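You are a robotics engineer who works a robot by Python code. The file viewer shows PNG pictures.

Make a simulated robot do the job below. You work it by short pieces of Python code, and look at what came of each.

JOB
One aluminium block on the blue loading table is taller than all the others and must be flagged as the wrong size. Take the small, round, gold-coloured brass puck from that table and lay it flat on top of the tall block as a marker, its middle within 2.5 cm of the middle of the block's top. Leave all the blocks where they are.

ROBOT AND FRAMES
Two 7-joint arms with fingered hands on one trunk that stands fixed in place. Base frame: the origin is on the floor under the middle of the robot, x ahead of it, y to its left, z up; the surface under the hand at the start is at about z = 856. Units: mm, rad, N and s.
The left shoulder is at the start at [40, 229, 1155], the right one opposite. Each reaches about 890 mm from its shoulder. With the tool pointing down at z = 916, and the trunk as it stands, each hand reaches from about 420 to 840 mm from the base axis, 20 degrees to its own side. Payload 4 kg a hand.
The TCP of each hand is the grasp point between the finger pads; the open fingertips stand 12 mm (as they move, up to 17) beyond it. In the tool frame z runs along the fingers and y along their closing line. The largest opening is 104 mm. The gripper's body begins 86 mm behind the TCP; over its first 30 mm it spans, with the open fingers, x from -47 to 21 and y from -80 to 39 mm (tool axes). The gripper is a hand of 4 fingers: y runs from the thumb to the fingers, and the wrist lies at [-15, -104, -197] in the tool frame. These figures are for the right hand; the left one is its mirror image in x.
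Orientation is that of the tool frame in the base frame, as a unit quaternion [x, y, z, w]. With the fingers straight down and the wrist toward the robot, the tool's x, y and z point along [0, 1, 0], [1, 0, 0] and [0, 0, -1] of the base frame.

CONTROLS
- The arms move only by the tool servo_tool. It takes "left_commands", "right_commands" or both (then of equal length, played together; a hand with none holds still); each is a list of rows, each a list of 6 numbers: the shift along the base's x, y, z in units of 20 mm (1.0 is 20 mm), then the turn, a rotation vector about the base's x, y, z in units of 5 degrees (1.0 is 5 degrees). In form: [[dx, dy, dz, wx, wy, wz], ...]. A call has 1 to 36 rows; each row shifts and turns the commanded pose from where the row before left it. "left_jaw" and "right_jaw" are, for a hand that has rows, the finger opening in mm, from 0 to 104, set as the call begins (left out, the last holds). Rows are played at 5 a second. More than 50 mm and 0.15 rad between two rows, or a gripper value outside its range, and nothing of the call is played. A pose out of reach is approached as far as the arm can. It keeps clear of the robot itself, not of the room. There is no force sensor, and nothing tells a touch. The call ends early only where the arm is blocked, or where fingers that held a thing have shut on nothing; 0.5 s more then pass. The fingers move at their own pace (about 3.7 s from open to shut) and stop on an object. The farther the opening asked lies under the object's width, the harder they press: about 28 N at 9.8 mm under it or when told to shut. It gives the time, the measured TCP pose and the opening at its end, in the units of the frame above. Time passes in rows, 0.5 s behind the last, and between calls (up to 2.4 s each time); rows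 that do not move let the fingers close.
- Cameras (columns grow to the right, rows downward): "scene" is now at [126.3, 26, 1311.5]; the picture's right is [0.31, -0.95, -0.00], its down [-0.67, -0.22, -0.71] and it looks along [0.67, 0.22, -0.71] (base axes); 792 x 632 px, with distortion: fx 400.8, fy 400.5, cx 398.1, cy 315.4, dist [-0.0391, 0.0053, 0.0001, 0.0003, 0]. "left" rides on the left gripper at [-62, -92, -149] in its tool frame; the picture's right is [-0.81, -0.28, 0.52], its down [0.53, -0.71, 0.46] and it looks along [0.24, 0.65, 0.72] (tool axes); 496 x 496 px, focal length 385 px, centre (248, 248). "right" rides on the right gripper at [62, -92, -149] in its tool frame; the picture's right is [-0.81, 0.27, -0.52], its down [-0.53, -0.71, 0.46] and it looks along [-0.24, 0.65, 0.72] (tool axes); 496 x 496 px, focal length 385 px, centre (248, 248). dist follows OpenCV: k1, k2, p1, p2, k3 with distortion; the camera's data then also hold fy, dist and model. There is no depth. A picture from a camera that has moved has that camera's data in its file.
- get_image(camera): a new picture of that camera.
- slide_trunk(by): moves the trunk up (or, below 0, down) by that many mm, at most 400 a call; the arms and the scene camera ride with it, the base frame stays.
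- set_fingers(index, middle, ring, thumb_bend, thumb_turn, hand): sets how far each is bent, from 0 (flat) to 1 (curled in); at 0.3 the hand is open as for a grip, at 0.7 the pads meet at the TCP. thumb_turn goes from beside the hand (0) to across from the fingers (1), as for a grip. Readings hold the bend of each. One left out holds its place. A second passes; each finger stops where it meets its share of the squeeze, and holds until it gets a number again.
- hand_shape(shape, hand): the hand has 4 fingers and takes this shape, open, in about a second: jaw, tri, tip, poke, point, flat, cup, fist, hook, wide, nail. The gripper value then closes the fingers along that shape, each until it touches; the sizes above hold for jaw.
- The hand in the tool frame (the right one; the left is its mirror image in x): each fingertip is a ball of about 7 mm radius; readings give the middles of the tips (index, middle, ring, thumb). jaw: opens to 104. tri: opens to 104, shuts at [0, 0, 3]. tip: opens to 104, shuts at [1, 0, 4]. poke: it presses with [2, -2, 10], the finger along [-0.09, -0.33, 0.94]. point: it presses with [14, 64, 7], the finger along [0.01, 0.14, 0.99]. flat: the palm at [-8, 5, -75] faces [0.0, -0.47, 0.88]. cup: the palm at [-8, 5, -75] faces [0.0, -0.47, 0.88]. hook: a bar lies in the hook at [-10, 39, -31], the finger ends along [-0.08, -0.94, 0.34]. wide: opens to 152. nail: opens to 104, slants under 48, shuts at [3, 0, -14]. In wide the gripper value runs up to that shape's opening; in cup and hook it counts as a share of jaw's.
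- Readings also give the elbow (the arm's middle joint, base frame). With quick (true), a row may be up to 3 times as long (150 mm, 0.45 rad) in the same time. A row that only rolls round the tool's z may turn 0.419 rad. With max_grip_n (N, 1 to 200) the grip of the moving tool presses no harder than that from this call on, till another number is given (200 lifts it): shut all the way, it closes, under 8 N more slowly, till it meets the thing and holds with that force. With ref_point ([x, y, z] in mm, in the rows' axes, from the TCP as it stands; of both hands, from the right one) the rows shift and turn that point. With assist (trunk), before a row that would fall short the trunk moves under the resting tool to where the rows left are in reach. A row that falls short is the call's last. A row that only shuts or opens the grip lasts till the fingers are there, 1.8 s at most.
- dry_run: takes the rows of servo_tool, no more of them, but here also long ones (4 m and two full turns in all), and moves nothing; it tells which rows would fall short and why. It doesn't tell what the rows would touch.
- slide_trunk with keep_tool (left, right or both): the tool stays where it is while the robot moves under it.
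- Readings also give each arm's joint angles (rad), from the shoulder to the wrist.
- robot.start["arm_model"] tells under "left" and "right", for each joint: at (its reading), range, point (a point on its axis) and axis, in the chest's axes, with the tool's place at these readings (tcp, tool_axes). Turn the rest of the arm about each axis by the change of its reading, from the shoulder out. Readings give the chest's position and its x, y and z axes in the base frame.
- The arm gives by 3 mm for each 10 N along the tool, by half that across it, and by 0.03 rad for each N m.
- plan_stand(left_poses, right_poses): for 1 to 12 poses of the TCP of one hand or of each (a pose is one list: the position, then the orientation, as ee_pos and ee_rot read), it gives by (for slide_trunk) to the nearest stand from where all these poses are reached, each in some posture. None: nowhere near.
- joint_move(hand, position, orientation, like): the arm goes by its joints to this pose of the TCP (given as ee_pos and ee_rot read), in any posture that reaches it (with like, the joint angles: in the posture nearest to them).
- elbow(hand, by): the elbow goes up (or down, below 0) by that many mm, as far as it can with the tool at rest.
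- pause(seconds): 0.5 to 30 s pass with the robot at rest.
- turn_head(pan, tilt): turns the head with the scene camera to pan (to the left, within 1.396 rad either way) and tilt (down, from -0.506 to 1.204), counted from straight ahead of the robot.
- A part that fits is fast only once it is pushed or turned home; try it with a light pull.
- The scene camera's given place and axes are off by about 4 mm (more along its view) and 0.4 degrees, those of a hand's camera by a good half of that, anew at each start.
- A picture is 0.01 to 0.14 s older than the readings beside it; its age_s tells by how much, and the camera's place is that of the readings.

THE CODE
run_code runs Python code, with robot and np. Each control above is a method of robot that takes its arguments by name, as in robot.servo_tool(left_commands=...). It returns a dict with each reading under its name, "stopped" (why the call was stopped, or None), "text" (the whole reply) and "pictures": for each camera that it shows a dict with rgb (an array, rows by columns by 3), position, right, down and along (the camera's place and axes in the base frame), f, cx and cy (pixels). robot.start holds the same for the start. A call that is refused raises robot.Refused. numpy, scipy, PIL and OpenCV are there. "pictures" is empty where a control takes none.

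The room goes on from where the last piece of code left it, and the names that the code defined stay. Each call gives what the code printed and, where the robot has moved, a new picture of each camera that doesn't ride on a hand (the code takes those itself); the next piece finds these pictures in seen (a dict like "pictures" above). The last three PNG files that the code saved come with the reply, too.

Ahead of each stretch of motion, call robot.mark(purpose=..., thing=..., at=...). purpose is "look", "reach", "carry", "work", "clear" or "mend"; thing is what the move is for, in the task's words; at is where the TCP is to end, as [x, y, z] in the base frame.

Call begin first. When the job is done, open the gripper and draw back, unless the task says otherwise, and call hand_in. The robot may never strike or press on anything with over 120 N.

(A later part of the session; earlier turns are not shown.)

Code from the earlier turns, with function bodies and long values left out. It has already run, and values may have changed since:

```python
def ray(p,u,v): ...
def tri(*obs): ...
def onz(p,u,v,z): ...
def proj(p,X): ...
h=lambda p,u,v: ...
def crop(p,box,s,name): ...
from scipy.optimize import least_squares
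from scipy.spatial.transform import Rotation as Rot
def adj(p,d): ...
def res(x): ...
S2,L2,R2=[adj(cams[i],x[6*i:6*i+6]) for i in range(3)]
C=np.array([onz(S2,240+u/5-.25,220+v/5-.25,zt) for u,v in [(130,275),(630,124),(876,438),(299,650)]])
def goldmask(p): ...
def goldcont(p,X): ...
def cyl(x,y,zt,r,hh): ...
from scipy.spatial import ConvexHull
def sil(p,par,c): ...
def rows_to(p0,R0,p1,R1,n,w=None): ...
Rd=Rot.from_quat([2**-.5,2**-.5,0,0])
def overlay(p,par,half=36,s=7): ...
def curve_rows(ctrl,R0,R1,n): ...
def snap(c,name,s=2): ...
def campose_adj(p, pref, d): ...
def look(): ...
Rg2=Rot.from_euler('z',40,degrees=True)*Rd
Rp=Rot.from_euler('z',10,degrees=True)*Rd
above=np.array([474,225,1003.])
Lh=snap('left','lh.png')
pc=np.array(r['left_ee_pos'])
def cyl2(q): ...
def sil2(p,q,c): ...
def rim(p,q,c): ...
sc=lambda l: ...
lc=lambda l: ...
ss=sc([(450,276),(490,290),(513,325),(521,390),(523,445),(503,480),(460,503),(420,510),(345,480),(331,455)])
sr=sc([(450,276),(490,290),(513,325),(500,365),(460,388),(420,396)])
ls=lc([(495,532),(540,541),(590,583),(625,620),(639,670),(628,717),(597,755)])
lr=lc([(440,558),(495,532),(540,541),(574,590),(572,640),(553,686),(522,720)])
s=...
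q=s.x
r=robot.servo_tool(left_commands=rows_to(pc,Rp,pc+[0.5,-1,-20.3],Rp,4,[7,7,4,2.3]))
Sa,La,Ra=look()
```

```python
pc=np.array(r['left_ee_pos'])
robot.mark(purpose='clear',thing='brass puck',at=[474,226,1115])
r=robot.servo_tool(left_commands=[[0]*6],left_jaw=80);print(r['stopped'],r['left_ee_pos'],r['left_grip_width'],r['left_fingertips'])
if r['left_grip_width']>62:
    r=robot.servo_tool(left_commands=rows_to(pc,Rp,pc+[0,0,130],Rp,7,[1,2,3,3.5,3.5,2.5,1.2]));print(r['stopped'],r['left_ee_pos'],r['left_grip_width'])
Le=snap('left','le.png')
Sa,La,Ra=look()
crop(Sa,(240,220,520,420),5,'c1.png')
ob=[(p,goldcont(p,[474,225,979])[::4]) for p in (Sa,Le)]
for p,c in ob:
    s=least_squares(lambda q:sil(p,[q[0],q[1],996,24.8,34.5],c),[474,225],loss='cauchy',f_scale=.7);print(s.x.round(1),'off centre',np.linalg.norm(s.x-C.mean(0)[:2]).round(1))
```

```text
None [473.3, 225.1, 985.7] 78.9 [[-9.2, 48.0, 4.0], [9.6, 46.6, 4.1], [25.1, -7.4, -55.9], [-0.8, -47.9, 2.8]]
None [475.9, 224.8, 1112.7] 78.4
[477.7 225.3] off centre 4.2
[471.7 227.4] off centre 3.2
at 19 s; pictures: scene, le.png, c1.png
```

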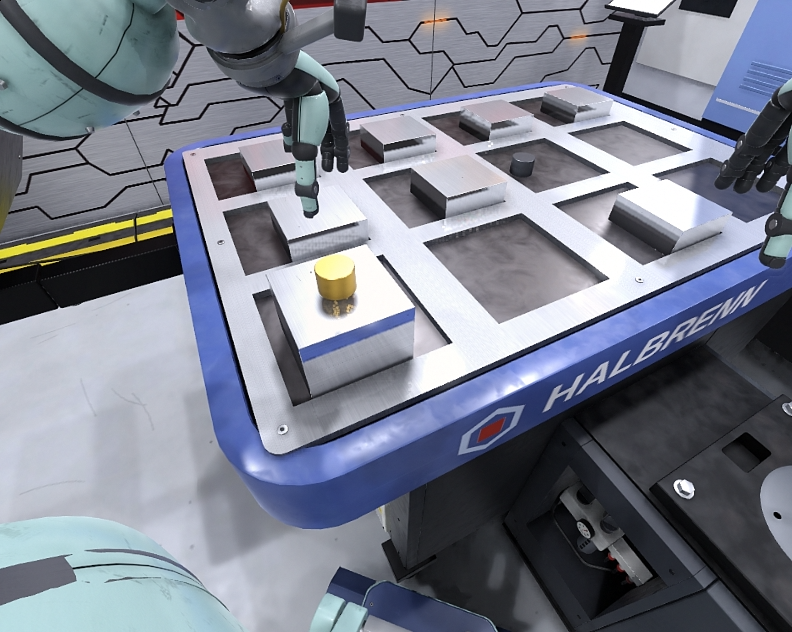

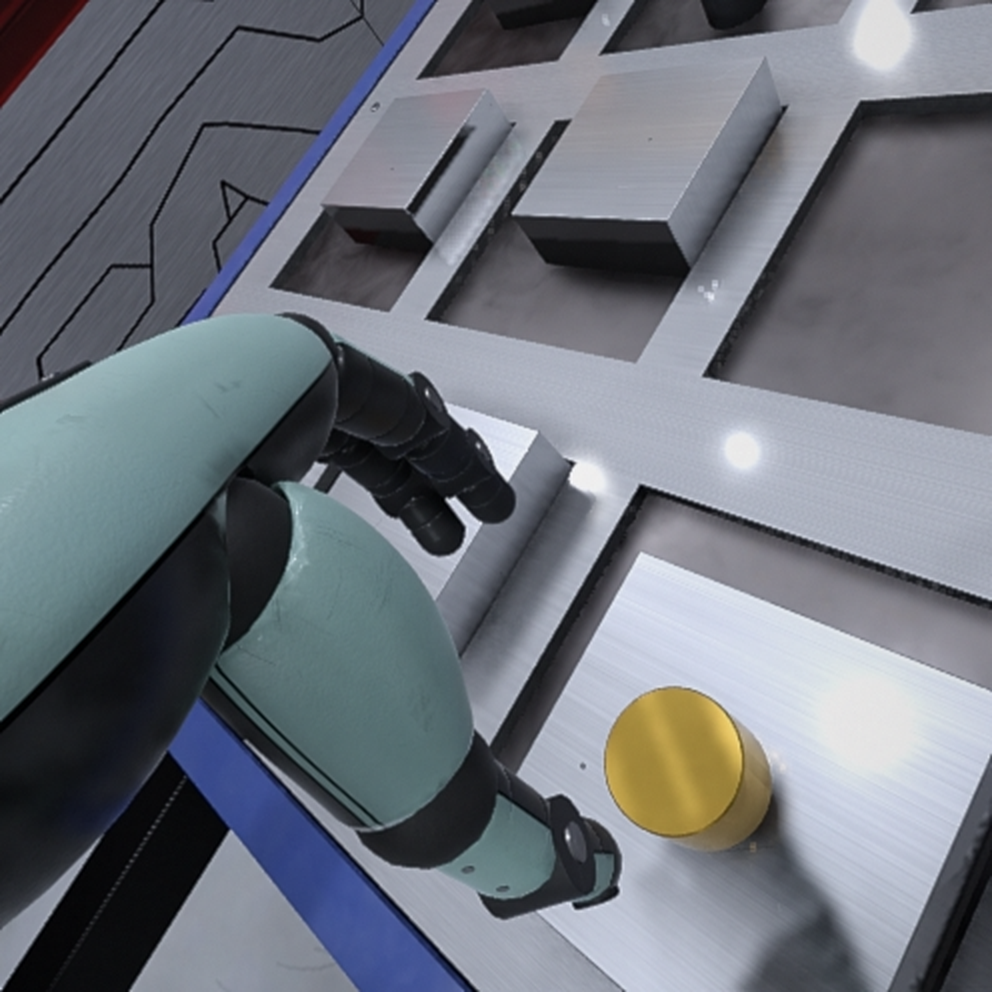

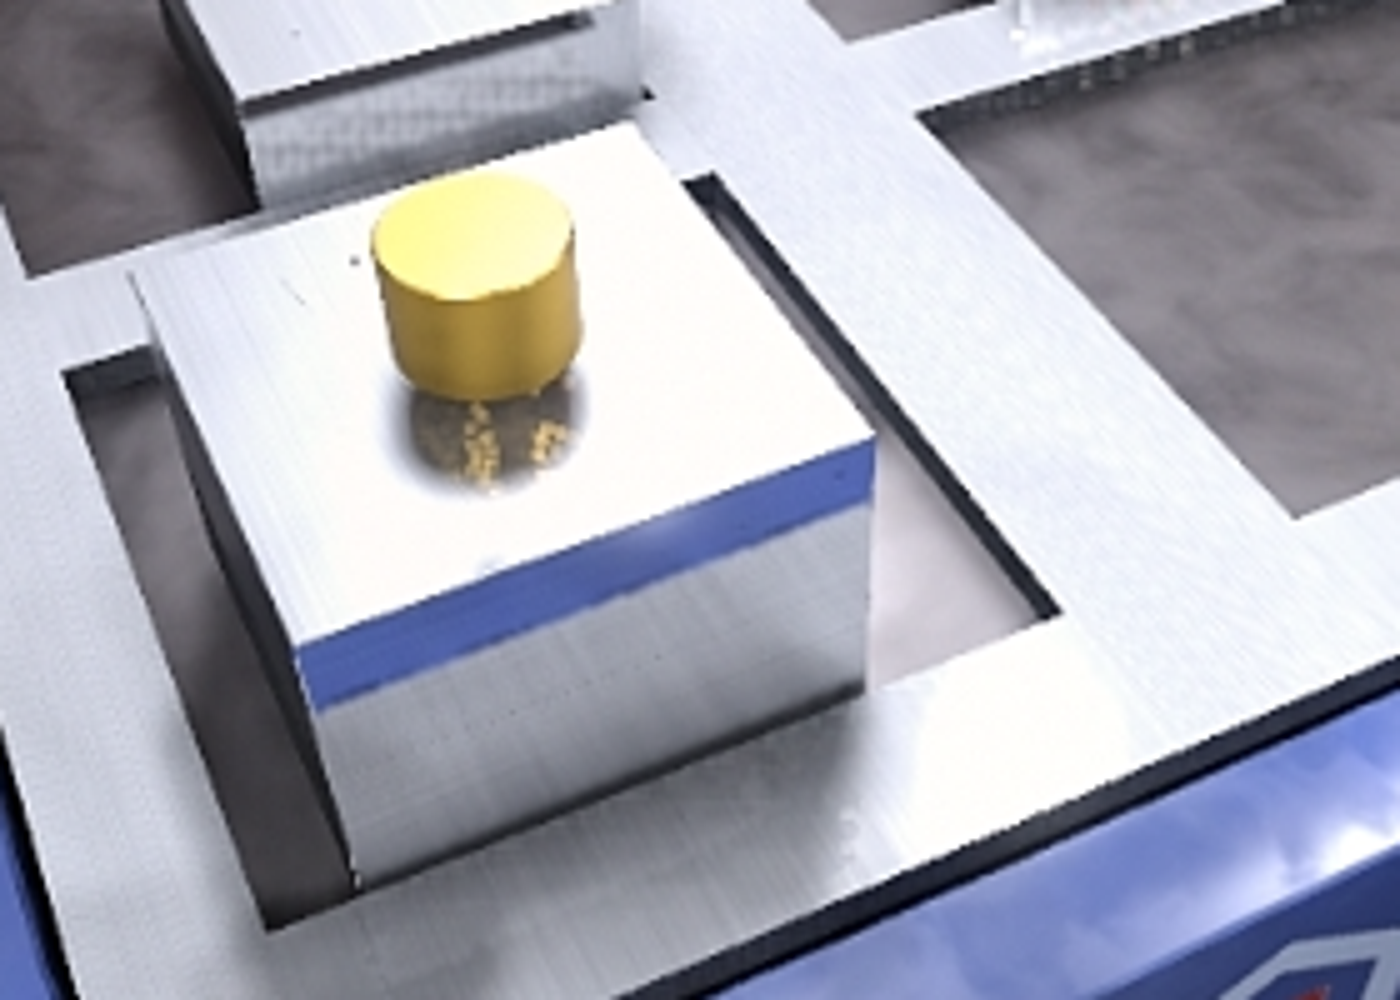

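Request:
hand_in()

```text
Handed in.
```

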